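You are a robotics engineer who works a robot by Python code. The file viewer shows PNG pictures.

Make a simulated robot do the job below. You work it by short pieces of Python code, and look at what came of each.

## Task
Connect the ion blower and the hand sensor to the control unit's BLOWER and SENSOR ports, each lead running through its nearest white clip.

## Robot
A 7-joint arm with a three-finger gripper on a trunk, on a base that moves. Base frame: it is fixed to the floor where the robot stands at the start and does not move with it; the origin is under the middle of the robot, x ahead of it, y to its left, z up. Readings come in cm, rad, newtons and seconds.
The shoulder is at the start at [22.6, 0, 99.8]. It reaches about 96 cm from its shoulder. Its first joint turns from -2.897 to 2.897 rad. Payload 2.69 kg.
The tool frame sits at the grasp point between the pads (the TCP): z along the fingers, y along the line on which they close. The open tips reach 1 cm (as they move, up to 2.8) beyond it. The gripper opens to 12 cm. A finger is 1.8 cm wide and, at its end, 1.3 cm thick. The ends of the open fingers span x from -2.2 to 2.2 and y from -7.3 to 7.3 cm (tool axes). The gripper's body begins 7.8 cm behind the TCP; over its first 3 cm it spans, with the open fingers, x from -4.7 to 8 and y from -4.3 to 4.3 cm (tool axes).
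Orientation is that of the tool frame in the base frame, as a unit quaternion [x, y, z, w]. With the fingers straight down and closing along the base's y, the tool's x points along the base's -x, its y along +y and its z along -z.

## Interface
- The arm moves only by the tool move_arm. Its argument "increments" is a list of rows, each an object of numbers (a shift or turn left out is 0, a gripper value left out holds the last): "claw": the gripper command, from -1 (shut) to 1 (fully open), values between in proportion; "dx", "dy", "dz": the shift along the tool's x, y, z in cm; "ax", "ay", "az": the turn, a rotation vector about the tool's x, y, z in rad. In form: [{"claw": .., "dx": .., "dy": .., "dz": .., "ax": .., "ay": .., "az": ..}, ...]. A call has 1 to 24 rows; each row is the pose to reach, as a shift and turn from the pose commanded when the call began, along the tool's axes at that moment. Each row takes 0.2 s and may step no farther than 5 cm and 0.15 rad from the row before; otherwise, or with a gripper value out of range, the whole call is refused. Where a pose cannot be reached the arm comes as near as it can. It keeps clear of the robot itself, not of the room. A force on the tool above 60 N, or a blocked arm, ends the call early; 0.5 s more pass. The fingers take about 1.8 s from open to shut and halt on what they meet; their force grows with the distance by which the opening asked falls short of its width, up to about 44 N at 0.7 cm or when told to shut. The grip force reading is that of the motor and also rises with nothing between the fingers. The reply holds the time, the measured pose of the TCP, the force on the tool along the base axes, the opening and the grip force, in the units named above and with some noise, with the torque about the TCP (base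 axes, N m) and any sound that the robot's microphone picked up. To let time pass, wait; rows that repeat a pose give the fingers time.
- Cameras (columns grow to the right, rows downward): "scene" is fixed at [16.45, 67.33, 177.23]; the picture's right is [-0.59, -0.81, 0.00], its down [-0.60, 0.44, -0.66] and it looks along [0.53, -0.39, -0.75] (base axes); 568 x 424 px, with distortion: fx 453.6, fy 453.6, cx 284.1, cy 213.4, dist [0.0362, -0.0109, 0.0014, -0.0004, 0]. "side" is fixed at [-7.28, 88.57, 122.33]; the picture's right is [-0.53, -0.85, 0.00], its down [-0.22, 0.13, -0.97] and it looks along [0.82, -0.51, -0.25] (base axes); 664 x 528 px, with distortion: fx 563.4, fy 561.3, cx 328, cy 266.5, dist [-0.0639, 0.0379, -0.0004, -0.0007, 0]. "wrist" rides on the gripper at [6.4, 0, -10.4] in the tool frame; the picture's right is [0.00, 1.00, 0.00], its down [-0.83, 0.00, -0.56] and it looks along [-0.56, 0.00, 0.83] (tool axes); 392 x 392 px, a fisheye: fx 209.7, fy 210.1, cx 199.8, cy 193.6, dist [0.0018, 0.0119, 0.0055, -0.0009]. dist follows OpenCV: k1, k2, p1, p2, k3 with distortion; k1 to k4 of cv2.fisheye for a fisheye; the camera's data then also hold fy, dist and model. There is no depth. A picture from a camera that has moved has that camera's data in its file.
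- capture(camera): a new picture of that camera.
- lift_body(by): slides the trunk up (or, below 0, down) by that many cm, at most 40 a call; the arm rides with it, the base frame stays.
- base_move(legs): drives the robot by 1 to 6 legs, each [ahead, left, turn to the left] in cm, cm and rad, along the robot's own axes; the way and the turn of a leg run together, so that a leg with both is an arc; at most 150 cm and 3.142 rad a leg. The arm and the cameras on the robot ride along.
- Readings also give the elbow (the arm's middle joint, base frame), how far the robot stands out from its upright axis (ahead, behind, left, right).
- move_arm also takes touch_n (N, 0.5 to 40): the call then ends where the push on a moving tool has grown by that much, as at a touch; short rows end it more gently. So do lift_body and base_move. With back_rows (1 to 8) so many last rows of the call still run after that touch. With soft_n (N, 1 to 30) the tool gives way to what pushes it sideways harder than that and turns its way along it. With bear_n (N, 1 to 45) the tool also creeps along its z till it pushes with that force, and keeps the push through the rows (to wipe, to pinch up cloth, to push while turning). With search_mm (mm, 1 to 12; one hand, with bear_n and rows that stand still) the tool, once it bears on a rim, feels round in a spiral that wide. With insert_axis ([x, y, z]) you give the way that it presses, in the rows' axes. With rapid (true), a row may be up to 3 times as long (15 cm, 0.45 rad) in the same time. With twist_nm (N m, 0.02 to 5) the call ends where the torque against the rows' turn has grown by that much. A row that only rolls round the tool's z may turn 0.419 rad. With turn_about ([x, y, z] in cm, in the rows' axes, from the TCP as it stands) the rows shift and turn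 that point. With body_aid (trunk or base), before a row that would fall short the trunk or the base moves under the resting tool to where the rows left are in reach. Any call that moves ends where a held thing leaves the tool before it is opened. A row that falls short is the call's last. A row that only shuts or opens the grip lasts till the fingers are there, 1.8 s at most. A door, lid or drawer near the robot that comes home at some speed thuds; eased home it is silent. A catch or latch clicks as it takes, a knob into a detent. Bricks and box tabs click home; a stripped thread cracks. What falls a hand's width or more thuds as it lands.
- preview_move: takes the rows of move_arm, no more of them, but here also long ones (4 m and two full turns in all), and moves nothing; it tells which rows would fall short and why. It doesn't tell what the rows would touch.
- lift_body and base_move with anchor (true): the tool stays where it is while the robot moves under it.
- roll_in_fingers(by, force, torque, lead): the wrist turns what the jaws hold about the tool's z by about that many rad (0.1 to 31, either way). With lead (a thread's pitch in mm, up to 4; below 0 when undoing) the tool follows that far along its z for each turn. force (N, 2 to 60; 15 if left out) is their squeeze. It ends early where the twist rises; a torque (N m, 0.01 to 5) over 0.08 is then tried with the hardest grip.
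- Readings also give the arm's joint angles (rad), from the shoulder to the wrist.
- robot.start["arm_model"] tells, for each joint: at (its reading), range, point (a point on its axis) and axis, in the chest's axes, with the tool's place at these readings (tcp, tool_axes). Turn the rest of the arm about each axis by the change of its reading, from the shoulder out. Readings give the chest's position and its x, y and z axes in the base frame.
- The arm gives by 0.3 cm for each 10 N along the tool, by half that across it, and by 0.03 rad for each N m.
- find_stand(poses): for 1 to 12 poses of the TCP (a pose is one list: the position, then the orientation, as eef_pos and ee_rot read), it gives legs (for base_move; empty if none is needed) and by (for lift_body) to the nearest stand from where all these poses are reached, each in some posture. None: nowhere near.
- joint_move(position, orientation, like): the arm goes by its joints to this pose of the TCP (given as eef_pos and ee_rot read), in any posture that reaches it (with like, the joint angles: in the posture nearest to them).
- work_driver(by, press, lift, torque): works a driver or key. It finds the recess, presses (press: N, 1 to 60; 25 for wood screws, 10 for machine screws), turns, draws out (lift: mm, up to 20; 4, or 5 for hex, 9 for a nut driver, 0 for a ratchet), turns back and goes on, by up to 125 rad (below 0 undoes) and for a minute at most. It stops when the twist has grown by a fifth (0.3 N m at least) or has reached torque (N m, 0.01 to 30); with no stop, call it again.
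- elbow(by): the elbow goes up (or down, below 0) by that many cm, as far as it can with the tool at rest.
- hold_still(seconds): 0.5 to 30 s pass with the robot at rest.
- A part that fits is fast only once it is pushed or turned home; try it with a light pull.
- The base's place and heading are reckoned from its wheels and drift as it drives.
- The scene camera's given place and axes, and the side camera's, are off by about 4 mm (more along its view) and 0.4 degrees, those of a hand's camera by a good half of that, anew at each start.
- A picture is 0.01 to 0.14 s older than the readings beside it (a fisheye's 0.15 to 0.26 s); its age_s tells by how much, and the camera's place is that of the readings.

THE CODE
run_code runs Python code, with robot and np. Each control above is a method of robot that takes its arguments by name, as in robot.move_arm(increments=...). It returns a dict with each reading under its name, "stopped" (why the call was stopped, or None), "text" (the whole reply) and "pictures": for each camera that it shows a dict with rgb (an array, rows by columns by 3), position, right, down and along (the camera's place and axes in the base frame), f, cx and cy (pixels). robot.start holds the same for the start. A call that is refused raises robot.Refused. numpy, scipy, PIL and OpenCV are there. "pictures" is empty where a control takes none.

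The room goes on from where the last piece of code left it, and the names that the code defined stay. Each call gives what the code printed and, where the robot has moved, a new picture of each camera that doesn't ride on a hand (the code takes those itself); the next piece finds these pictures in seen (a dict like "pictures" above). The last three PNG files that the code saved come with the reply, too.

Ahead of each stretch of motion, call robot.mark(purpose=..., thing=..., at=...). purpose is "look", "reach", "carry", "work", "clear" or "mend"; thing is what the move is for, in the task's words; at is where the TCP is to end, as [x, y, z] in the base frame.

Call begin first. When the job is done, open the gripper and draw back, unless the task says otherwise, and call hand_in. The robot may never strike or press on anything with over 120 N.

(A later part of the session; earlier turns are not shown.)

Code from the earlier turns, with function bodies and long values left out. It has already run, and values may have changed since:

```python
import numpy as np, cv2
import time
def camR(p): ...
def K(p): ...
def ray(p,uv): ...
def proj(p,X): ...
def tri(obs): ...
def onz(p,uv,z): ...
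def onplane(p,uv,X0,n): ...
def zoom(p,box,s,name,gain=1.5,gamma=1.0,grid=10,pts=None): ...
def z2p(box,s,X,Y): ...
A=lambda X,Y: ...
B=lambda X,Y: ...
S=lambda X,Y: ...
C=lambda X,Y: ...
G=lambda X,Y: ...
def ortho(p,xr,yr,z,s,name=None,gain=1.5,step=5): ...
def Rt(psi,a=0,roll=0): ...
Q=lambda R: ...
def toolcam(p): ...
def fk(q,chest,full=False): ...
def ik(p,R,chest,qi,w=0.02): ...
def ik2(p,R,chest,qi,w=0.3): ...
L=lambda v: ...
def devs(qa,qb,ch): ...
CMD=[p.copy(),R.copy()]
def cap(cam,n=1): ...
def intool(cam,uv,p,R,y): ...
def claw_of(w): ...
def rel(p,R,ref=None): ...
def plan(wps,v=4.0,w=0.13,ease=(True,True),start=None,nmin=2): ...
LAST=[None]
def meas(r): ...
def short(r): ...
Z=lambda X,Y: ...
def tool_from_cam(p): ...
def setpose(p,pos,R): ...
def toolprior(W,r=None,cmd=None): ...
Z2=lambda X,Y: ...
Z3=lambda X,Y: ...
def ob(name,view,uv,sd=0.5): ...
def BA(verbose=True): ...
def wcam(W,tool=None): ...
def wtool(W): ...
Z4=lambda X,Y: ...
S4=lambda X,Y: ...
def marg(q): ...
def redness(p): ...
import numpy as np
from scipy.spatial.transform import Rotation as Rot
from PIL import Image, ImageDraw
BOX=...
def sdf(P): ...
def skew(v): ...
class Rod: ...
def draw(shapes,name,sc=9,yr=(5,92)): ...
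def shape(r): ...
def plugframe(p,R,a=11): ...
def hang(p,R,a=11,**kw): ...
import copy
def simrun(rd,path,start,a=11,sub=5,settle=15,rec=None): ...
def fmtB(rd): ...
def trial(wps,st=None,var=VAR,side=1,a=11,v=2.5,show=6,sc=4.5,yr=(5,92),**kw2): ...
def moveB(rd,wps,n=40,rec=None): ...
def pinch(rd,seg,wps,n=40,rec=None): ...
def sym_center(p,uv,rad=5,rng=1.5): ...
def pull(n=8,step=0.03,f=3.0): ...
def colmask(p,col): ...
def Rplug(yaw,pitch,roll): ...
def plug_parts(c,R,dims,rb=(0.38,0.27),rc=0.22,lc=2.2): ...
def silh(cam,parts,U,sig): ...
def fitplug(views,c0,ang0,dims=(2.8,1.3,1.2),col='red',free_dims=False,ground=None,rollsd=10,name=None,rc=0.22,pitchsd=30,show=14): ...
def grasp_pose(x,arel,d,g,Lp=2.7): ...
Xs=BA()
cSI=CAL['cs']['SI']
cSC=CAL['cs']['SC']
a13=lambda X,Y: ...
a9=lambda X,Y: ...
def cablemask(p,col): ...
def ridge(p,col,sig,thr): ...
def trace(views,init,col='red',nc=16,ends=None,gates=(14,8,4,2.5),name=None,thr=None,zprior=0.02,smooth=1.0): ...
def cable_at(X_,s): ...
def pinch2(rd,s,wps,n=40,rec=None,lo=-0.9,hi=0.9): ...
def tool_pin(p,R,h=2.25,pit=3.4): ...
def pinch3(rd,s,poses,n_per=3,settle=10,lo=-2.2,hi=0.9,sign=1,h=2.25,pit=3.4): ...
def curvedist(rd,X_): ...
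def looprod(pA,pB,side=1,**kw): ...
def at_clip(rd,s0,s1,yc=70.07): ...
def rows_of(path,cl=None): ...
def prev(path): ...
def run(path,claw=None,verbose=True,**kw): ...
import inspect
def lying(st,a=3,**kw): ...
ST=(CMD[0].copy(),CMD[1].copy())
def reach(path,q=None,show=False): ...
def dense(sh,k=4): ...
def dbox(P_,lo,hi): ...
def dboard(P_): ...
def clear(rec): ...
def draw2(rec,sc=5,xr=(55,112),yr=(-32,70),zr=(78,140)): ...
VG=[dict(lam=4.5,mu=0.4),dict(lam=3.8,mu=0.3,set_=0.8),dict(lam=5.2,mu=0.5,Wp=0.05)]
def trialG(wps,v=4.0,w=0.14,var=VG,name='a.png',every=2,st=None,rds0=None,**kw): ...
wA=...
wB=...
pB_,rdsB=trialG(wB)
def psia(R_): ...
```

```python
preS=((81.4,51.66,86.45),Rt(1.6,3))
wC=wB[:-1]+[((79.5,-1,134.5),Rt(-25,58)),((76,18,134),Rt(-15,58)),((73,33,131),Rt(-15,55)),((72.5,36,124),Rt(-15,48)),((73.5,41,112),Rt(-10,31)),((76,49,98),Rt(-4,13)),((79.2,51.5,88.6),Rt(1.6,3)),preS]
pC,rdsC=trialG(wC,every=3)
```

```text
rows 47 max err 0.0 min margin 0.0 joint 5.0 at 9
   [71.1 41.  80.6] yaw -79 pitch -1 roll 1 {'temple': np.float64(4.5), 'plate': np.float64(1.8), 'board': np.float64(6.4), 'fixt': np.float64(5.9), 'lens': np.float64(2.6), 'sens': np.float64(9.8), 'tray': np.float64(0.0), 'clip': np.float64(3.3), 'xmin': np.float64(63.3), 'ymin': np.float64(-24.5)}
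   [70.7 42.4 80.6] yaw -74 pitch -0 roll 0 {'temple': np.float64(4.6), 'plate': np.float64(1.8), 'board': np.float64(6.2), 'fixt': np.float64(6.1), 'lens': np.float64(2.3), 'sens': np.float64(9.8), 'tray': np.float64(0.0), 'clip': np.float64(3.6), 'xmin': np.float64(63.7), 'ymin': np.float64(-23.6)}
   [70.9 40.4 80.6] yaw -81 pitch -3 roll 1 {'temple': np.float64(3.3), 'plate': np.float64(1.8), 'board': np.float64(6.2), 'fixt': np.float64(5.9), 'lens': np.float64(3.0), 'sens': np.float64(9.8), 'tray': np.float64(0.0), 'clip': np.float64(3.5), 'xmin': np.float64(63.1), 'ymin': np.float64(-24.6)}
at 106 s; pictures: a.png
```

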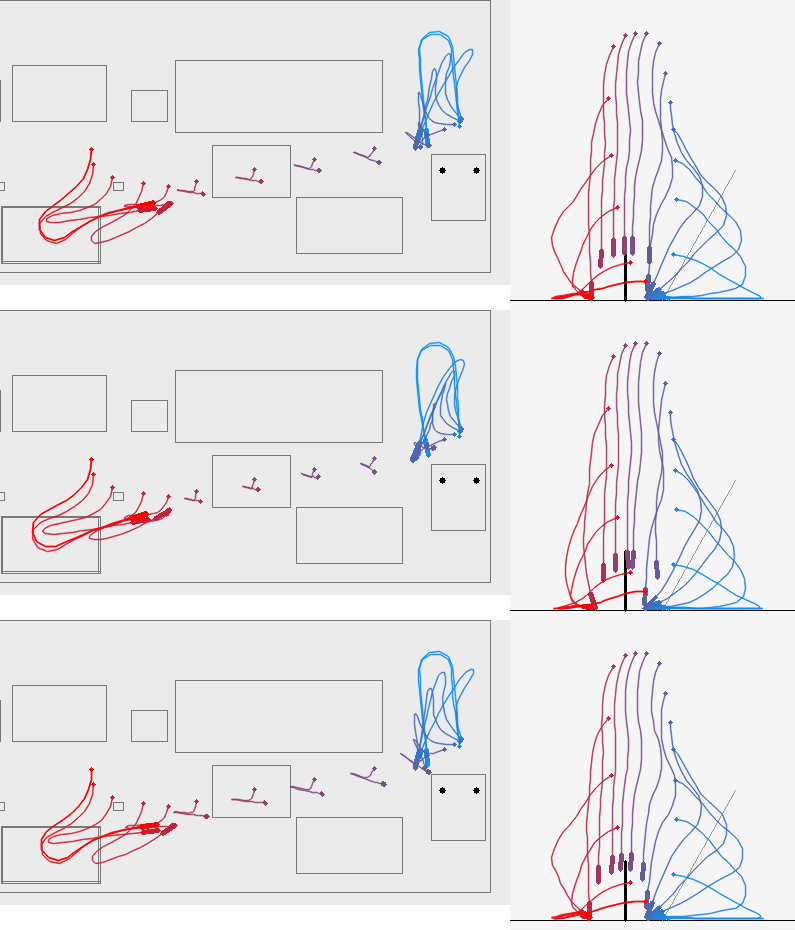

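```python
midS=(np.array([78.,14,134]),Rt(-10,58))
pre_path=plan(wB[:-1]+[((80,-1,134.5),Rt(-25,58)),midS],v=4,w=0.14,start=ST)
rdsM=[]
for k_ in VG:
    rd=lying(ST,**k_); simrun(rd,pre_path,ST,a=3,settle=5); rdsM.append(rd)
def mk(x):
    x1,y1,ps1,x2,y2,ps2,x3,y3,ps3=x
    return [((x1,y1-3,132),Rt(ps1*0.8,56)),((x1,y1,124),Rt(ps1,48)),((x2,y2,111),Rt(ps2,30)),((x3,y3,97),Rt(ps3,12)),((79.4,51.0,88.6),Rt(1.6+ps3*0.15,3)),preS]
def evalx(x,js=(0,)):
    path=plan(mk(x),v=4,w=0.14,start=midS); out=[]
    for j in js:
        rd=copy.deepcopy(rdsM[j]); rec=[]; simrun(rd,path,midS,a=3,rec=rec,settle=10,sub=4); b=rd.B(); c=clear(rec); cf=clear(rec[-1:]); out.append((b,c,cf))
    return out
rng=np.random.default_rng(0); res=[]; t0=time.time()
while time.time()-t0<50:
    x=np.array([rng.uniform(73,81),rng.uniform(31,38),rng.uniform(0,70),0,0,0,0,0,0.]); x[3]=x[0]+rng.uniform(-4,2); x[4]=x[1]+rng.uniform(0,9); x[5]=x[2]*rng.uniform(0.5,1.2); x[6]=rng.uniform(73,79); x[7]=rng.uniform(40,51); x[8]=x[5]*rng.uniform(0.3,1)
    (b,c,cf),=evalx(x); res.append((x,b,c,cf))
print(len(res))
for x,b,c,cf in sorted(res,key=lambda t:-min(t[2]['tray'],3)-min(t[2]['lens'],3)-min(t[3]['clip'],3))[:14]:
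    print(x.round(0),b[0].round(1),np.round(b[1:],0),{k:float(c[k]) for k in ('lens','tray','clip','xmin','sens')},float(cf['clip']))
```

```text
15
[80. 33. 44. 77. 40. 46. 74. 50. 16.] [79.9 34.2 80.6] [-30.   1.   0.] {'lens': 3.3, 'tray': 0.2, 'clip': 3.0, 'xmin': 60.8, 'sens': 7.1} 3.0
[77. 35. 55. 75. 41. 55. 79. 41. 44.] [78.8 33.4 80.6] [-32.   1.   0.] {'lens': 3.5, 'tray': 0.2, 'clip': 3.0, 'xmin': 61.2, 'sens': 8.2} 3.0
[77. 37. 65. 75. 42. 47. 77. 44. 27.] [76.  37.7 80.6] [-40.   1.  -0.] {'lens': 3.9, 'tray': 0.0, 'clip': 4.1, 'xmin': 60.6, 'sens': 9.6} 4.3
[78. 33. 47. 75. 42. 36. 74. 47. 34.] [76.8 35.  80.6] [-41.   1.   1.] {'lens': 3.2, 'tray': 0.0, 'clip': 4.2, 'xmin': 59.0, 'sens': 9.5} 4.2
[80. 38.  1. 82. 47.  1. 74. 51.  1.] [83.9 44.6 80.6] [-42.  -0.  -0.] {'lens': 3.6, 'tray': 0.0, 'clip': 0.0, 'xmin': 60.3, 'sens': 2.5} 3.0
[73. 36. 43. 69. 43. 22. 78. 46. 21.] [70.2 42.7 80.6] [-66.  -4.   1.] {'lens': 3.5, 'tray': 0.0, 'clip': 4.1, 'xmin': 57.0, 'sens': 9.5} 4.2
[74. 37.  5. 72. 41.  5. 76. 43.  3.] [69.8 41.4 80.6] [-55.  -1.   1.] {'lens': 3.5, 'tray': 0.0, 'clip': 4.9, 'xmin': 55.3, 'sens': 9.8} 4.9
[75. 34.  2. 72. 40.  2. 77. 44.  2.] [70.4 41.6 80.6] [-61.  -3.   2.] {'lens': 2.9, 'tray': 0.0, 'clip': 4.4, 'xmin': 57.4, 'sens': 9.8} 4.6
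[76. 32. 32. 76. 34. 17. 75. 42.  6.] [74.3 35.2 80.6] [-60.   1.  -0.] {'lens': 1.9, 'tray': 0.0, 'clip': 4.8, 'xmin': 58.0, 'sens': 9.8} 4.9
[77. 38. 35. 75. 43. 42. 79. 45. 35.] [74.2 43.1 80.6] [-61.  -0.   1.] {'lens': 3.6, 'tray': 0.0, 'clip': 0.6, 'xmin': 59.8, 'sens': 8.4} 0.6
[80. 37.  0. 82. 37.  0. 74. 49.  0.] [78.8 40.8 80.6] [-38.  -0.  -1.] {'lens': 3.4, 'tray': 0.0, 'clip': 0.3, 'xmin': 61.9, 'sens': 6.6} 0.5
[78. 33.  3. 74. 40.  3. 77. 48.  2.] [74.6 41.4 80.6] [-61.  -2.   1.] {'lens': 2.1, 'tray': 0.0, 'clip': 0.9, 'xmin': 60.3, 'sens': 9.8} 1.1
[81. 36. 46. 81. 39. 27. 77. 46. 14.] [80.2 36.7 80.6] [-55.   1.   0.] {'lens': 3.5, 'tray': 0.0, 'clip': 0.2, 'xmin': 62.9, 'sens': 5.6} 0.2
[80. 34. 16. 80. 43. 11. 76. 45. 11.] [78.2 40.2 80.7] [-47.  -7.   0.] {'lens': 3.0, 'tray': 0.0, 'clip': 0.0, 'xmin': 63.4, 'sens': 7.5} 0.0
at 106 s; pictures: none, as the robot has not moved
```

```python
cand=[np.array(c,float) for c in [(79,33.5,65,76,37,70,77,43,50),(78,33,75,75,36,85,77,43,60),(80,33,55,78,35,60,77,42,50),(79,33,90,76,36,90,78,44,55),(78,33,55,76,34,60,78,40,50)]]
ims=[]
for x in cand:
    path=plan(mk(x),v=4,w=0.14,start=midS); rc_=reach(pre_path[-3:]+path,q=np.array([-0.4,2.13,0.58,1.66,-1.42,-1.86,-0.89]))
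    rd=copy.deepcopy(rdsM[0]); rec=[]; simrun(rd,path,midS,a=3,rec=rec,settle=10,sub=4); c=clear(rec)
    print(x,len(path),'reach',rc_[:,0].max().round(2),fmtB(rd),{k:float(c[k]) for k in ('lens','tray','clip','xmin','sens')})
    ims.append(draw2(rec[::2]+rec[-1:],yr=(10,70),xr=(55,100),zr=(78,125),sc=6))
ims.append(np.full_like(ims[0],255))
Image.fromarray(np.vstack([np.hstack(ims[i:i+2]) for i in (0,2,4)])).save('a.png')
```

```text
[79.  33.5 65.  76.  37.  70.  77.  43.  50. ] 26 reach 7.05 [79.5 32.  80.6] yaw -36 pitch 1 roll -0 {'lens': 2.2, 'tray': 0.3, 'clip': 2.9, 'xmin': 61.2, 'sens': 8.7}
[78. 33. 75. 75. 36. 85. 77. 43. 60.] 28 reach 10.07 [79.3 31.4 80.6] yaw -37 pitch 1 roll -0 {'lens': 1.6, 'tray': 0.3, 'clip': 2.8, 'xmin': 60.3, 'sens': 9.3}
[80. 33. 55. 78. 35. 60. 77. 42. 50.] 25 reach 4.67 [80.3 31.2 80.6] yaw -35 pitch 1 roll -0 {'lens': 1.4, 'tray': 0.8, 'clip': 2.5, 'xmin': 61.2, 'sens': 8.5}
[79. 33. 90. 76. 36. 90. 78. 44. 55.] 30 reach 14.32 [80.7 32.4 80.6] yaw -32 pitch 1 roll -0 {'lens': 0.0, 'tray': 0.5, 'clip': 2.7, 'xmin': 61.4, 'sens': 7.5}
[78. 33. 55. 76. 34. 60. 78. 40. 50.] 24 reach 4.8 [79.6 30.7 80.6] yaw -38 pitch 1 roll -0 {'lens': 0.1, 'tray': 0.7, 'clip': 2.6, 'xmin': 60.5, 'sens': 8.7}
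at 106 s; pictures: a.png
```

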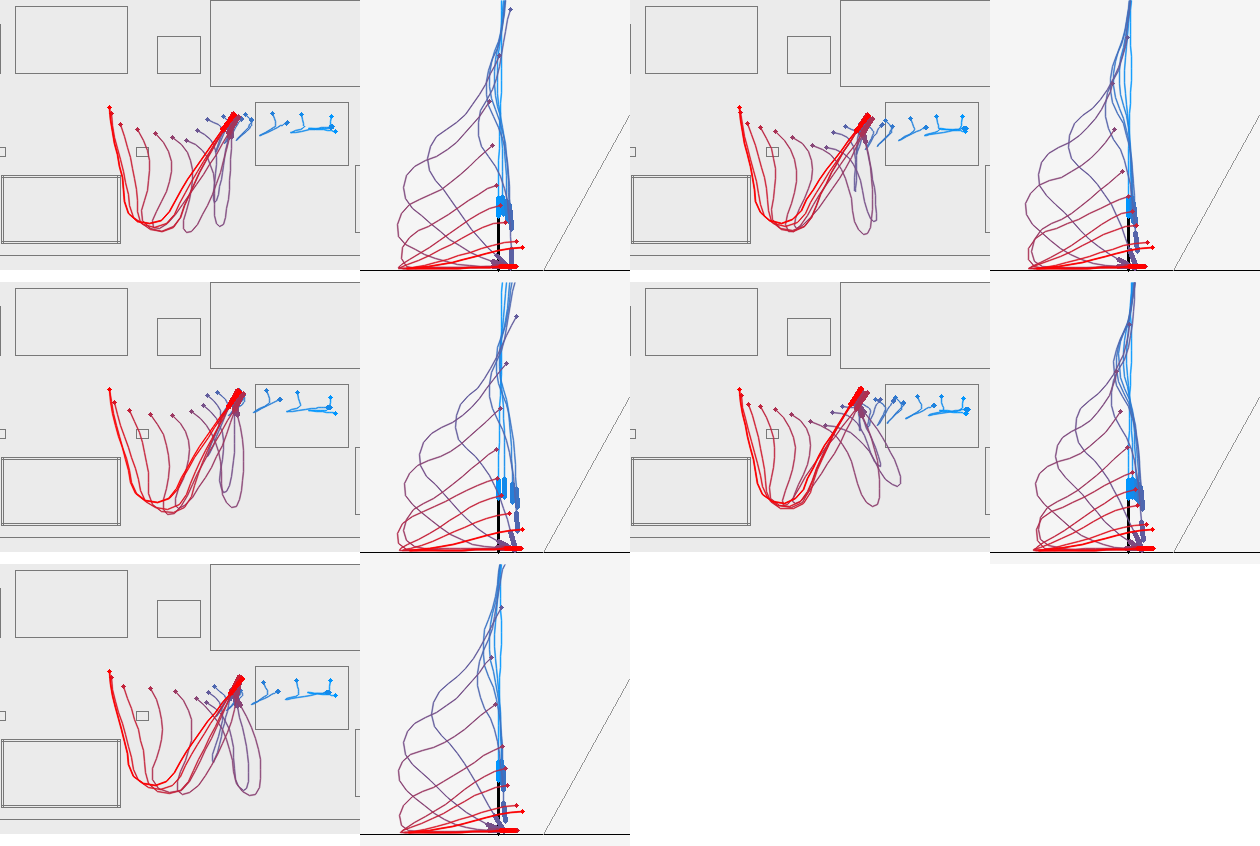

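```python
x=np.array((79.5,35.5,50,77,38,55,77,44,42),float)
path=plan(wB[:-1]+[((80,-1,134.5),Rt(-25,58)),midS]+mk(x),v=4,w=0.14,start=ST)
print(len(path)); reach(path[::2],show=True); 
rows=rows_of(path)
I=np.r_[np.arange(0,22,4),np.arange(22,len(path),2)][:24]
print(I); print(robot.preview_move(increments=[rows[i] for i in I])['text'])
```

```text
50
[ 87.5 -21.8  84.6] [ 0.12  1.73  1.58  1.21 -1.78 -1.63  1.71] 0.0
[ 88.4 -21.8  91.7] [ 0.15  1.83  1.53  1.1  -1.84 -1.72  1.72] 0.0
[ 89.  -22.   99.7] [ 0.23  1.93  1.51  0.91 -1.87 -1.84  1.68] 0.0
[ 88.9 -21.9 105.6] [ 0.29  1.99  1.47  0.74 -1.9  -1.93  1.48] 0.0
[ 88.7 -21.7 110.5] [ 0.36  2.05  1.44  0.57 -1.89 -1.99  1.27] 0.0
[ 88.3 -21.3 114.8] [ 0.36  2.09  1.33  0.51 -1.85 -2.01  1.02] 0.0
[ 87.7 -20.5 118.5] [ 0.24  2.07  1.13  0.69 -1.8  -1.96  0.66] 0.0
[ 86.9 -19.3 121.9] [ 0.13  2.06  0.98  0.87 -1.76 -1.9   0.31] 0.0
[ 85.9 -17.9 125.3] [ 0.05  2.05  0.86  1.02 -1.69 -1.86 -0.01] 0.0
[ 84.7 -16.2 129.5] [-0.02  2.05  0.74  1.2  -1.55 -1.82 -0.29] 0.0
[ 83.2 -13.5 132.7] [-0.1   2.06  0.67  1.38 -1.42 -1.81 -0.57] 0.0
[ 81.3  -7.  134.1] [-0.3   2.1   0.61  1.58 -1.42 -1.84 -0.8 ] 0.0
[ 79.7   0.8 134.5] [-0.56  2.14  0.53  1.73 -1.49 -1.85 -0.93] 0.0
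[ 78.4   8.7 134.3] [-0.86  2.15  0.44  1.81 -1.62 -1.82 -0.96] 0.0
[ 78.   16.3 133.9] [-1.12  2.16  0.4   1.84 -1.68 -1.8  -0.97] 0.0
[ 78.6  23.1 133.5] [-1.22  2.16  0.43  1.84 -1.61 -1.91 -1.05] 0.0
[ 79.3  29.  132.9] [-1.28  2.16  0.49  1.83 -1.5  -2.01 -1.13] 0.46
[ 79.5  33.4 130.9] [-1.4   2.16  0.59  1.86 -1.49 -2.01 -1.25] 2.23
[ 79.5  35.7 123.2] [-1.45  2.16  0.72  1.93 -1.6  -2.01 -1.44] 0.75
[ 77.7  37.1 115.6] [-1.55  2.12  0.8   2.02 -1.77 -1.93 -1.55] 0.0
[ 77.   39.  107.9] [-1.61  2.02  0.92  2.1  -1.83 -1.84 -1.53] 0.0
[ 77.   42.1 100.5] [-1.68  1.9   1.07  2.12 -1.82 -1.73 -1.34] 0.0
[77.1 45.7 94.8] [-1.72  1.83  1.22  2.06 -1.81 -1.66 -1.  ] 0.0
[78.1 49.1 91.4] [-1.7   1.79  1.33  1.95 -1.8  -1.63 -0.62] 0.0
[80.3 51.4 87.5] [-1.64  1.76  1.43  1.83 -1.78 -1.6  -0.3 ] 0.0
[ 0  4  8 12 16 20 22 24 26 28 30 32 34 36 38 40 42 44 46 48]
would fall short: row 12, 13, 14, 15, 16, 17, 18 (row 12: the arm would meet the robot's body; short by 3.6 cm and 0.175 rad; another posture of the arm reaches the last pose; with body_aid the robot looks for a place from which the rows are in reach)
at 106 s; pictures: scene, side
```

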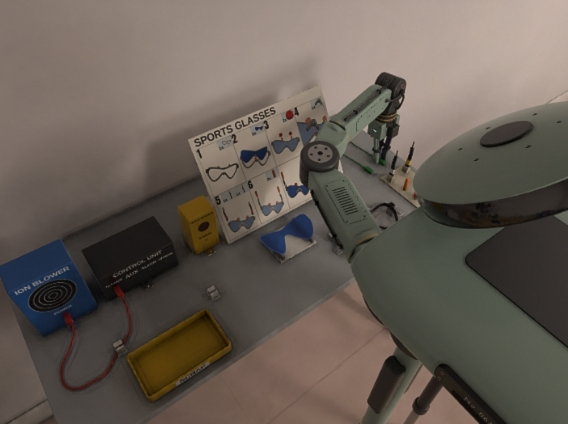

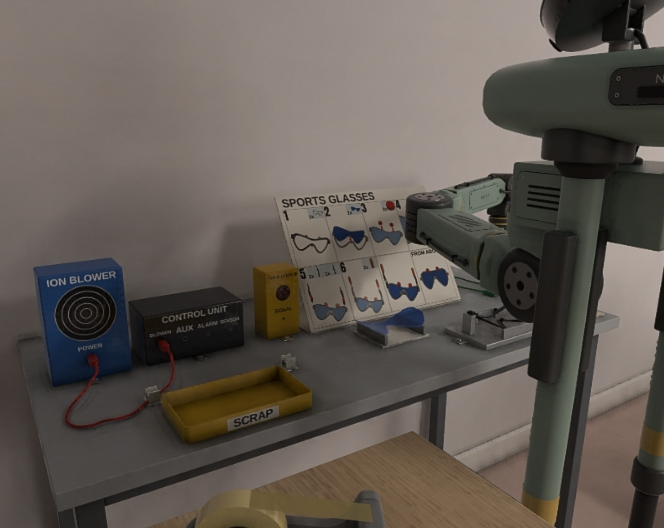

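```python
def prev2(path,k0=20):
    rows=rows_of(path); n=len(path); I=np.unique(np.r_[np.arange(0,k0,4),np.linspace(k0,n-1,19).round().astype(int)])[:24]
    t=robot.preview_move(increments=[rows[i] for i in I])['text']; print('   ',t[:170], '' if t.startswith('every') else I.tolist()); return t.startswith('every')
def mk2(x):
    x1,y1,ps1,x2,y2,ps2,x3,y3,ps3=x
    return [((x1,y1-4,132.5),Rt(ps1*0.6,58)),((x1,y1,124),Rt(ps1,48)),((x2,y2,111),Rt(ps2,28)),((x3,y3,97),Rt(ps3,10)),((79.4,51.0,88.6),Rt(1.6+ps3*0.15,3)),preS]
midS=(np.array([79.5,14,134]),Rt(-10,58))
cand=[np.array(c,float) for c in [(80,35.5,15,77,38,45,77,43,45),(80,35.5,25,77,38,50,77,43,42),(81,35,10,78,36,30,78,42,35),(80,35.5,30,76,37,40,77,42,30)]]
ims=[]
for x in cand:
    path=plan(wB[:-1]+[((80.5,-1,134.5),Rt(-25,58)),midS]+mk2(x),v=4,w=0.14,start=ST); print(x,len(path)); prev2(path)
    rd=lying(ST,**VG[0]); rec=[]; simrun(rd,path,ST,a=3,rec=rec,settle=10,sub=4); c=clear(rec)
    print('   ',fmtB(rd),{k:float(c[k]) for k in ('board','lens','tray','clip','xmin','sens')})
    ims.append(draw2(rec[28::2]+rec[-1:],yr=(10,70),xr=(55,100),zr=(78,125),sc=6))
Image.fromarray(np.vstack([np.hstack(ims[i:i+2]) for i in (0,2)])).save('a.png')
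```

```text
[80.  35.5 15.  77.  38.  45.  77.  43.  45. ] 50
    every row is in reach 
    [80.1 35.8 80.6] yaw -21 pitch 1 roll 0 {'board': 3.8, 'lens': 3.4, 'tray': 0.2, 'clip': 3.0, 'xmin': 60.6, 'sens': 6.1}
[80.  35.5 25.  77.  38.  50.  77.  43.  42. ] 49
    every row is in reach 
    [80.3 36.  80.6] yaw -20 pitch 1 roll 0 {'board': 3.7, 'lens': 2.9, 'tray': 0.2, 'clip': 3.0, 'xmin': 60.7, 'sens': 5.8}
[81. 35. 10. 78. 36. 30. 78. 42. 35.] 48
    every row is in reach 
    [81.3 35.4 80.6] yaw -22 pitch 1 roll 0 {'board': 2.7, 'lens': 1.6, 'tray': 0.3, 'clip': 3.0, 'xmin': 61.6, 'sens': 5.0}
[80.  35.5 30.  76.  37.  40.  77.  42.  30. ] 48
    every row is in reach 
    [80.1 35.9 80.6] yaw -21 pitch 1 roll 0 {'board': 3.9, 'lens': 3.3, 'tray': 0.2, 'clip': 3.0, 'xmin': 60.5, 'sens': 6.1}
at 106 s; pictures: scene, side, a.png
```

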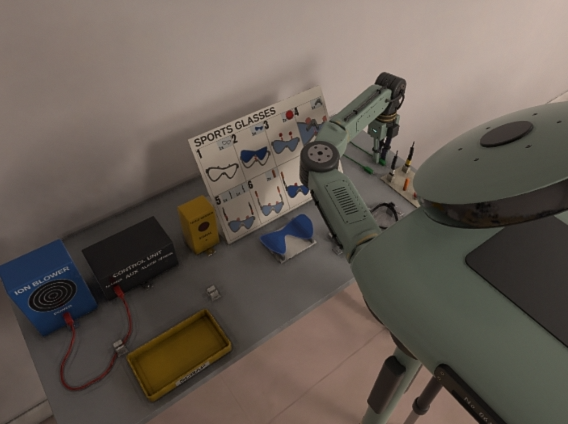

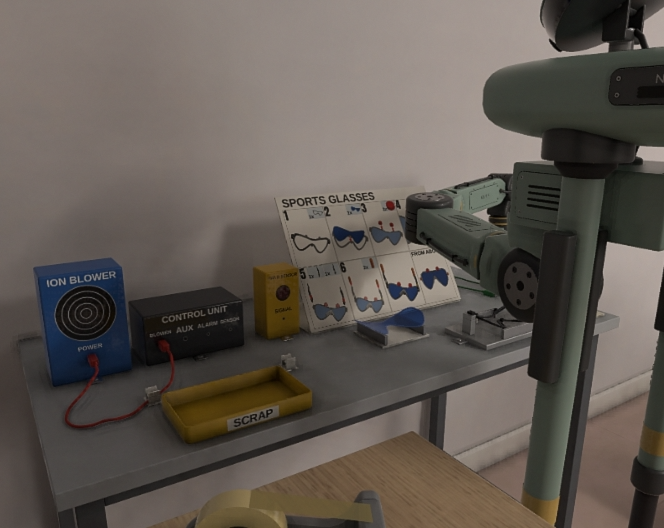

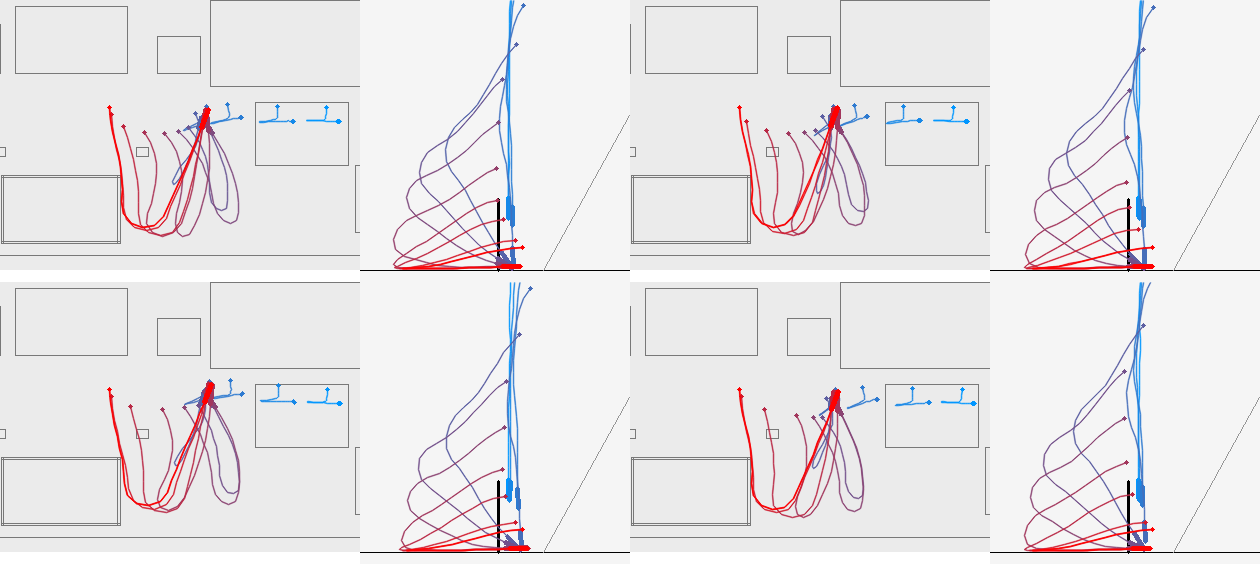

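```python
up1=(np.array([80.5,-3,134.5]),Rt(-28,57))
p1=plan(wB[:-1]+[up1],v=4.4,w=0.146,start=ST); print(len(p1))
rw=rows_of(p1); 
st_=[np.linalg.norm(p1[i][0]-(p1[i-1][0] if i else ST[0])) for i in range(len(p1))]; an=[Rot.from_matrix(p1[i][1]@(p1[i-1][1] if i else ST[1]).T).magnitude() for i in range(len(p1))]
print(np.round(st_,1),np.round(an,3))
ok=prev(p1)
if ok and len(p1)<=24 and max(an)<0.15 and max(st_)<5:
    robot.mark(purpose='carry',thing='green lead (hand sensor lead) to the SENSOR port',at=L(np.array(preS[0])))
    r=run(p1,-1)
    SIq=cap('side',4); SCq=cap('scene',4)
    zoom(SCq,(230,0,480,260),4,'a.png',1.6,grid=20); zoom(SIq,(330,0,620,350),3,'b.png',1.6,grid=20)
```

```text
24
[1.7 3.5 4.3 4.3 4.1 3.1 2.8 2.5 2.3 2.2 2.1 2.  1.9 1.9 1.9 2.  2.1 2.4 2.4 2.3 2.5 4.2 3.5 1.7] [0.   0.   0.06 0.06 0.09 0.14 0.14 0.14 0.14 0.14 0.14 0.14 0.14 0.14 0.14 0.14 0.14 0.14 0.14 0.14 0.14 0.13 0.09 0.04]
every row is in reach
t 111.4 pos [80.34, -2.86, 134.42] F [0.1, 0.4, 0.5] T [-0.01, 0.02, 0.0] w 1.35 gf 43.7 q [-0.443, 2.122, 0.571, 1.676, -1.461, -1.826, -0.881] stopped: None
   > joints allow a turn about the tool's z of: [3.84, -2.094]
   elbow [69.31, 31.41, 121.39] err to last row [-0.16  0.14 -0.08] [-0.34  0.2  -0.38]
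at 112 s; pictures: scene, side, a.png, b.png
```

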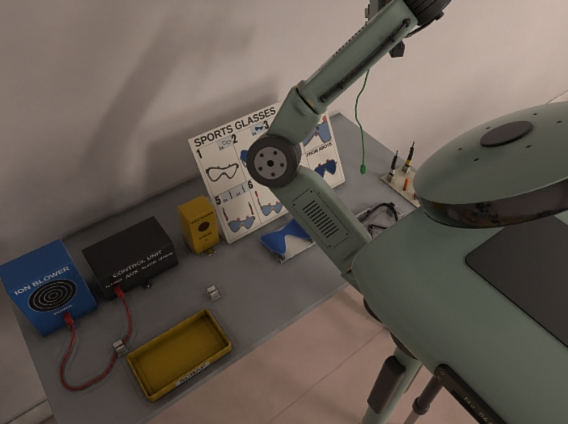

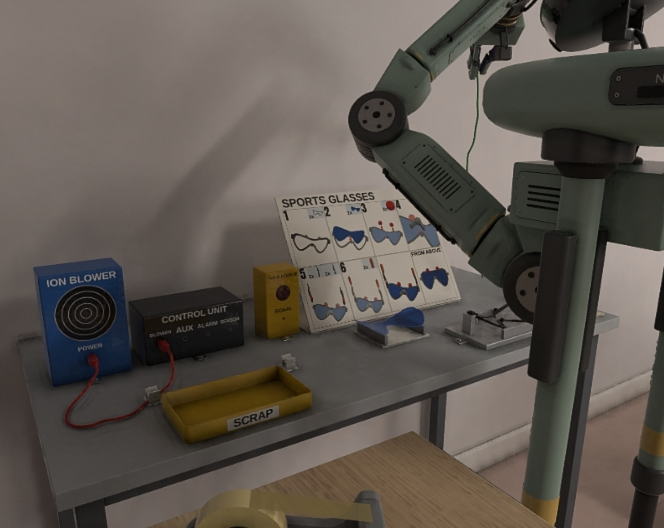

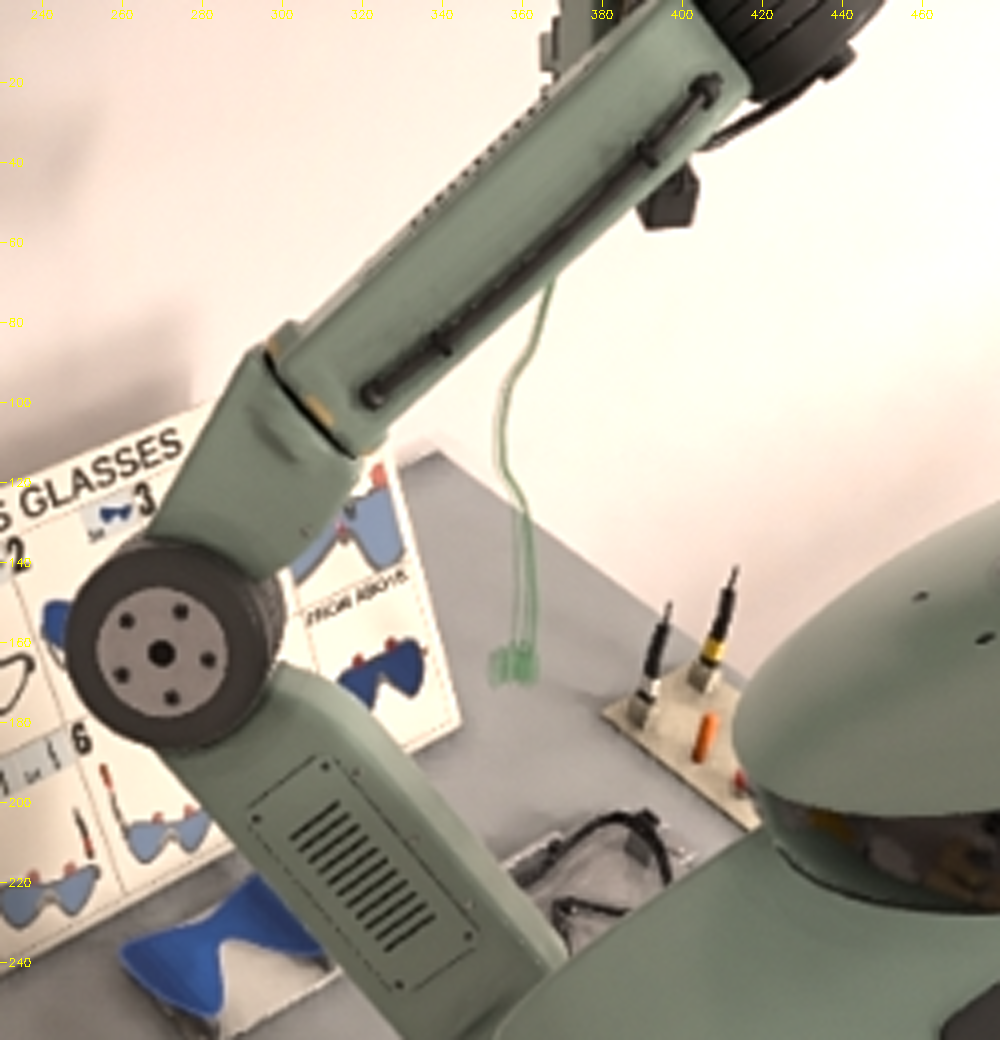

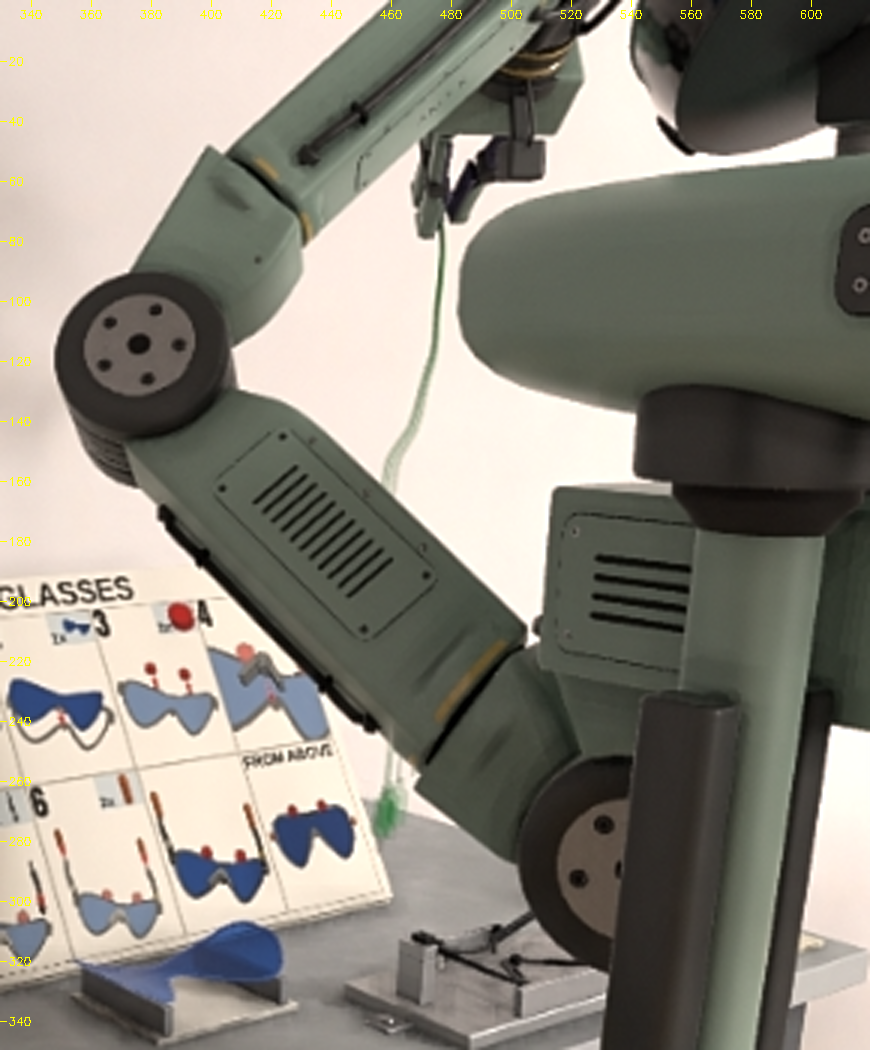

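```python
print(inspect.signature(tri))
print(tri([(cSC,(358,166)),(cSI,(459,271))]) if True else None)
rd=lying(ST,**VG[0]); simrun(rd,p1,ST,a=3,settle=20); print(fmtB(rd)); print(shape(rd)[::2].round(1))
zoom(SCq,(300,40,420,200),6,'a.png',1.4,grid=20,pts=proj(cSC,shape(rd)))
```

```text
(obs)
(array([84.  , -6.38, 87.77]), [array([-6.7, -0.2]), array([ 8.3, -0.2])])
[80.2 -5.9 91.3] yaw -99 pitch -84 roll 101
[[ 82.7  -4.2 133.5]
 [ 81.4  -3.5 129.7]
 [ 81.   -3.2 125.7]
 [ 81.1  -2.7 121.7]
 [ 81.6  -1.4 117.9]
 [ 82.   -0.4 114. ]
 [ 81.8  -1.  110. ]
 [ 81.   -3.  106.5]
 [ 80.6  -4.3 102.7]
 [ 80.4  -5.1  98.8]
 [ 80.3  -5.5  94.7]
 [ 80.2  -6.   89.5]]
at 112 s; pictures: a.png
```

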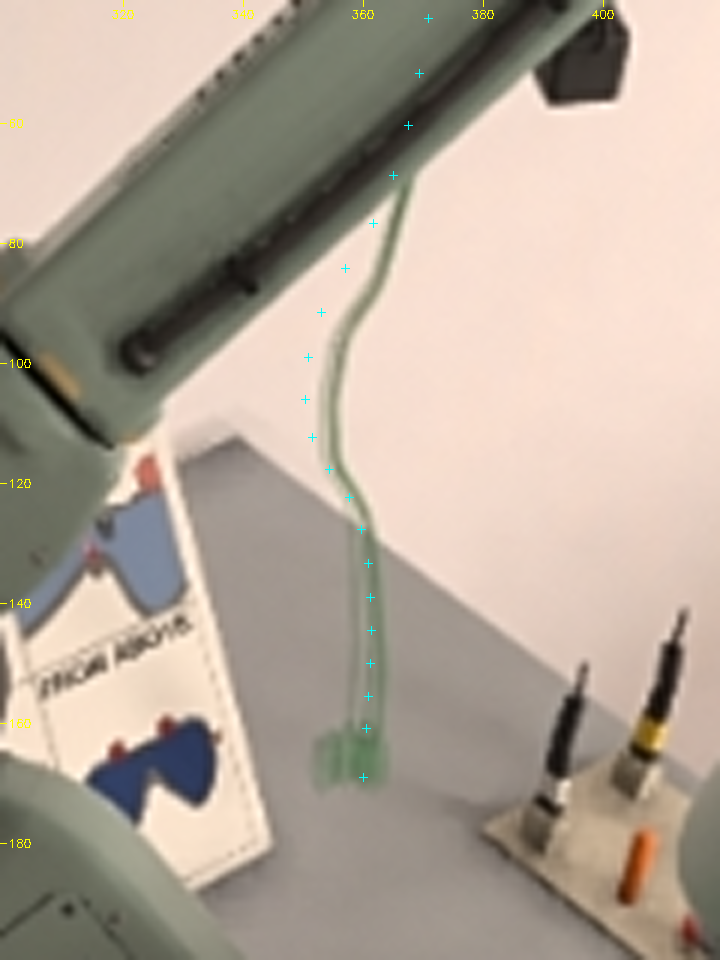

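```python
def gblob(p,box):
    m=colmask(p,'green')[box[1]:box[3],box[0]:box[2]]; m=cv2.GaussianBlur(m.astype(np.float32),(0,0),2.0); j=np.unravel_index(m.argmax(),m.shape); return (j[1]+box[0],j[0]+box[1])
for i in range(4):
    a1=cap('scene'); a2=cap('side'); u1=gblob(a1,(335,150,385,185)); u2=gblob(a2,(440,255,478,290)); print(u1,u2,tri([(cSC,u1),(cSI,u2)]))
zoom(a1,(300,40,420,200),5,'a.png',1.6,grid=20,pts=proj(cSC,shape(rd))); zoom(a2,(410,60,530,300),4,'b.png',1.6,grid=20,pts=proj(cSI,shape(rd)))
```

```text
(np.int64(359), np.int64(175)) (np.int64(474), np.int64(274)) (array([79.82, -4.9 , 88.18]), [array([-1.6, -0.2]), array([2.1, 0. ])])
(np.int64(350), np.int64(184)) (np.int64(465), np.int64(273)) (array([77.33,  0.77, 89.84]), [array([-1.2, -0.1]), array([1.5, 0.1])])
(np.int64(345), np.int64(180)) (np.int64(461), np.int64(271)) (array([79.1 ,  0.65, 89.87]), [array([-0.1, -0. ]), array([0.2, 0. ])])
(np.int64(346), np.int64(175)) (np.int64(466), np.int64(268)) (array([79.9 , -1.  , 90.16]), [array([1.6, 0.1]), array([-2. , -0.1])])
at 117 s; pictures: a.png, b.png
```

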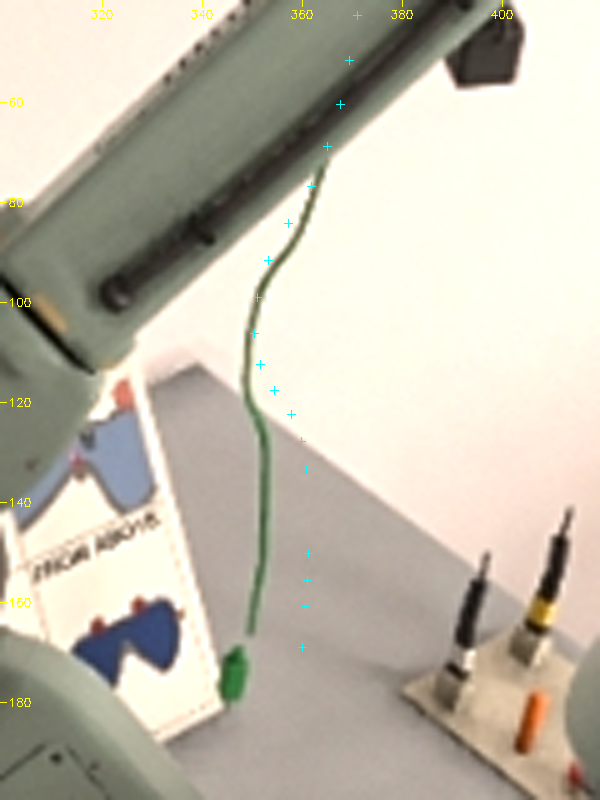

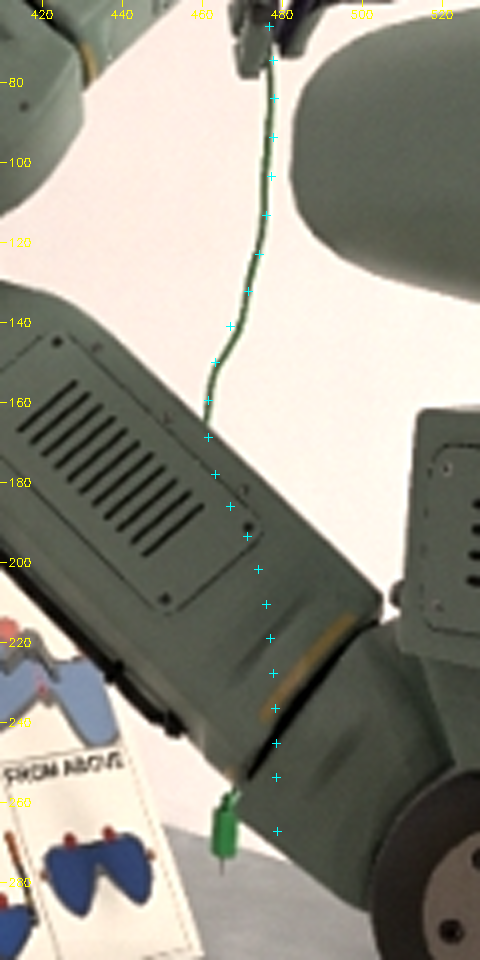

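```python
r=LAST[0]; pm,Rm=meas(r); Wt=cap('wrist'); toolprior(Wt,r,CMD); CMD[0],CMD[1]=Wt['tool'][0].copy(),Wt['tool'][1].copy(); print(CMD[0],psia(CMD[1]))
S2=(CMD[0].copy(),CMD[1].copy())
def trap(t,T,Ta):
    v=1/(T-Ta); t=np.clip(t,0,T)
    return np.where(t<Ta,0.5*v*t**2/Ta,np.where(t<T-Ta,v*(t-Ta/2),1-0.5*v*(T-t)**2/Ta))
def carry2(xe=78.8,ye=37.2,ze=123.0,ps1=8,pse=22,n=21):
    ts=np.arange(1,n+1)*0.2; u=trap(ts,3.2,1.27); u2=trap(ts-2.3,n*0.2-2.3,0.7); out=[]
    for a,b in zip(u,u2):
        out.append((np.array([S2[0][0]+(xe-S2[0][0])*min(1,a*1.6),S2[0][1]+(ye-S2[0][1])*a,S2[0][2]+(ze-S2[0][2])*b]),Rt(-28+(ps1+28)*a+(pse-ps1)*b,57+3*np.sin(np.pi*min(a*0.7,0.5))-13*b)))
    return out
p2=carry2()
for p_,R_ in p2: print(p_.round(1),psia(R_))
prev(p2)
w3=[((76.5,38.5,111),Rt(35,28)),((77,43,97),Rt(30,10)),((79.4,51.0,88.6),Rt(6,3)),preS]
p3=plan(w3,v=4,w=0.14,start=p2[-1]); print(len(p3))
VG=[dict(lam=4.0,mu=0.4,Lc=43.8),dict(lam=3.4,mu=0.3,set_=0.8,Lc=43.8),dict(lam=4.6,mu=0.5,Wp=0.05,Lc=44.2,set_=0.8)]
ims=[]
for k_ in VG:
    rd=lying(ST,**k_); simrun(rd,p1,ST,a=3,settle=15,sub=4); print(fmtB(rd)); rec=[]; simrun(rd,p2+p3,S2,a=3,rec=rec,sub=4); c=clear(rec)
    print('   ',fmtB(rd),{k:float(c[k]) for k in ('board','lens','tray','clip','xmin','sens')})
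    ims.append(draw2(rec[10::2]+rec[-1:],yr=(10,70),xr=(55,100),zr=(78,125),sc=6))
Image.fromarray(np.vstack(ims)).save('a.png')
```

```text
[ 80.45  -2.92 134.45] (np.float64(-28.2), np.float64(57.0))
[ 80.4  -2.6 134.5] (np.float64(-27.7), np.float64(57.1))
[ 80.4  -1.6 134.5] (np.float64(-26.8), np.float64(57.2))
[ 80.3   0.  134.5] (np.float64(-25.4), np.float64(57.5))
[ 80.1   2.3 134.5] (np.float64(-23.3), np.float64(57.8))
[ 79.9   5.3 134.5] (np.float64(-20.7), np.float64(58.3))
[ 79.7   8.9 134.5] (np.float64(-17.4), np.float64(58.8))
[ 79.4  13.  134.5] (np.float64(-13.7), np.float64(59.3))
[ 79.1  17.1 134.5] (np.float64(-10.0), np.float64(59.7))
[ 78.9  21.3 134.5] (np.float64(-6.3), np.float64(59.9))
[ 78.8  25.4 134.5] (np.float64(-2.6), np.float64(60.0))
[ 78.8  29.  134.5] (np.float64(0.7), np.float64(60.0))
[ 78.8  32.  134.4] (np.float64(3.4), np.float64(59.9))
[ 78.8  34.3 133.8] (np.float64(6.1), np.float64(59.3))
[ 78.8  35.9 132.7] (np.float64(8.9), np.float64(58.1))
[ 78.8  36.9 131.1] (np.float64(11.8), np.float64(56.2))
[ 78.8  37.2 129.2] (np.float64(14.4), np.float64(54.0))
[ 78.8  37.2 127.3] (np.float64(16.8), np.float64(51.9))
[ 78.8  37.2 125.5] (np.float64(19.0), np.float64(49.8))
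[ 78.8  37.2 124.1] (np.float64(20.7), np.float64(48.2))
[ 78.8  37.2 123.3] (np.float64(21.7), np.float64(47.3))
[ 78.8  37.2 123. ] (np.float64(22.0), np.float64(47.0))
every row is in reach
13
[80.7 -4.3 89.6] yaw -95 pitch -88 roll 109
    [77.8 36.2 80.6] yaw -29 pitch 1 roll 0 {'board': 6.0, 'lens': 3.4, 'tray': 0.0, 'clip': 3.7, 'xmin': 59.5, 'sens': 8.1}
[81.  -3.5 88.9] yaw 174 pitch -90 roll 21
    [78.5 37.  80.6] yaw -4 pitch 0 roll 0 {'board': 5.7, 'lens': 2.7, 'tray': 0.3, 'clip': 3.0, 'xmin': 59.7, 'sens': 7.5}
[80.3 -4.6 89.2] yaw -101 pitch -87 roll 102
    [77.7 36.1 80.6] yaw -19 pitch 1 roll 1 {'board': 6.2, 'lens': 2.9, 'tray': 0.0, 'clip': 3.1, 'xmin': 59.0, 'sens': 8.3}
at 121 s; pictures: scene, side, a.png
```

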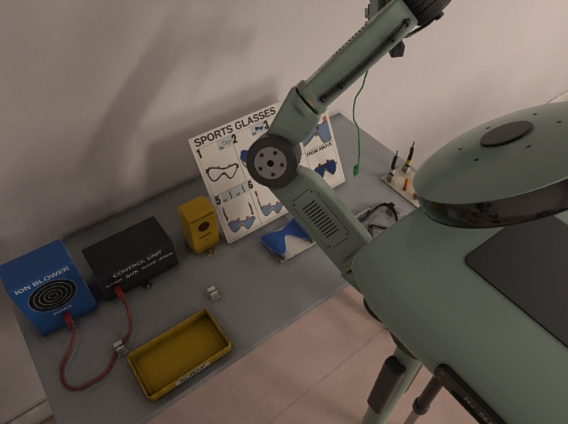

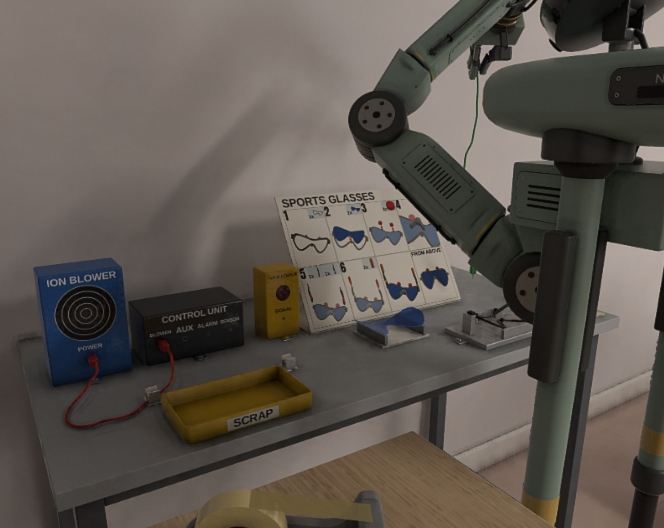

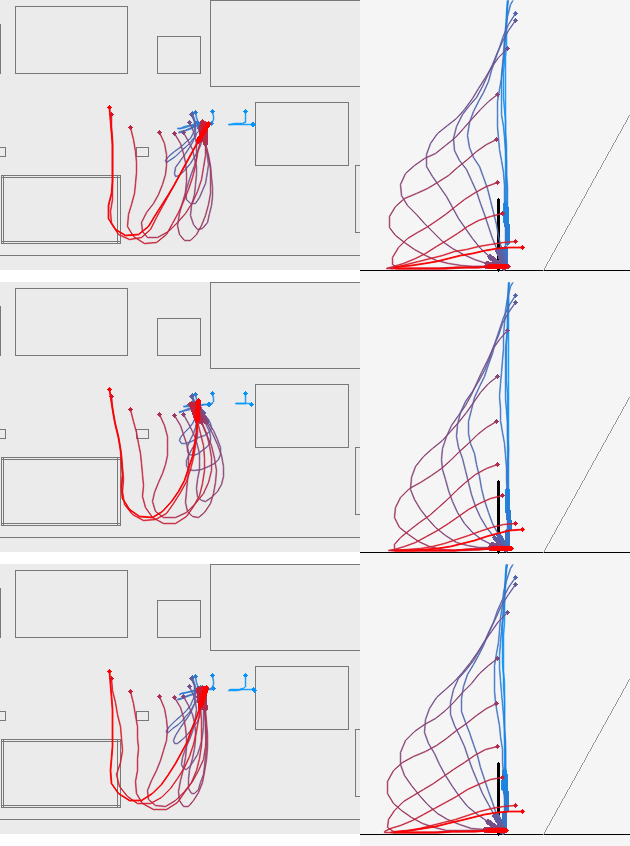

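```python
p2=carry2(xe=79.8,ye=36.9,ze=122.5)
if prev(p2):
    r=run(p2,-1)
    SIq=cap('side',2); SCq=cap('scene',2)
    zoom(SCq,(130,60,330,340),4,'a.png',1.6,grid=20); zoom(SIq,(180,80,400,400),3,'b.png',1.6,grid=20)
```

```text
every row is in reach
t 129.2 pos [79.96, 36.91, 122.56] F [0.4, -0.5, 0.0] T [0.02, -0.01, -0.05] w 1.35 gf 44.1 q [-1.492, 1.944, 0.586, 1.981, -1.627, -1.84, -0.99] stopped: None
   > joints allow a turn about the tool's z of: [3.84, -0.873]
   elbow [46.69, 52.49, 115.69] err to last row [0.16 0.01 0.06] [0.25 0.08 0.24]
at 129 s; pictures: scene, side, a.png, b.png
```

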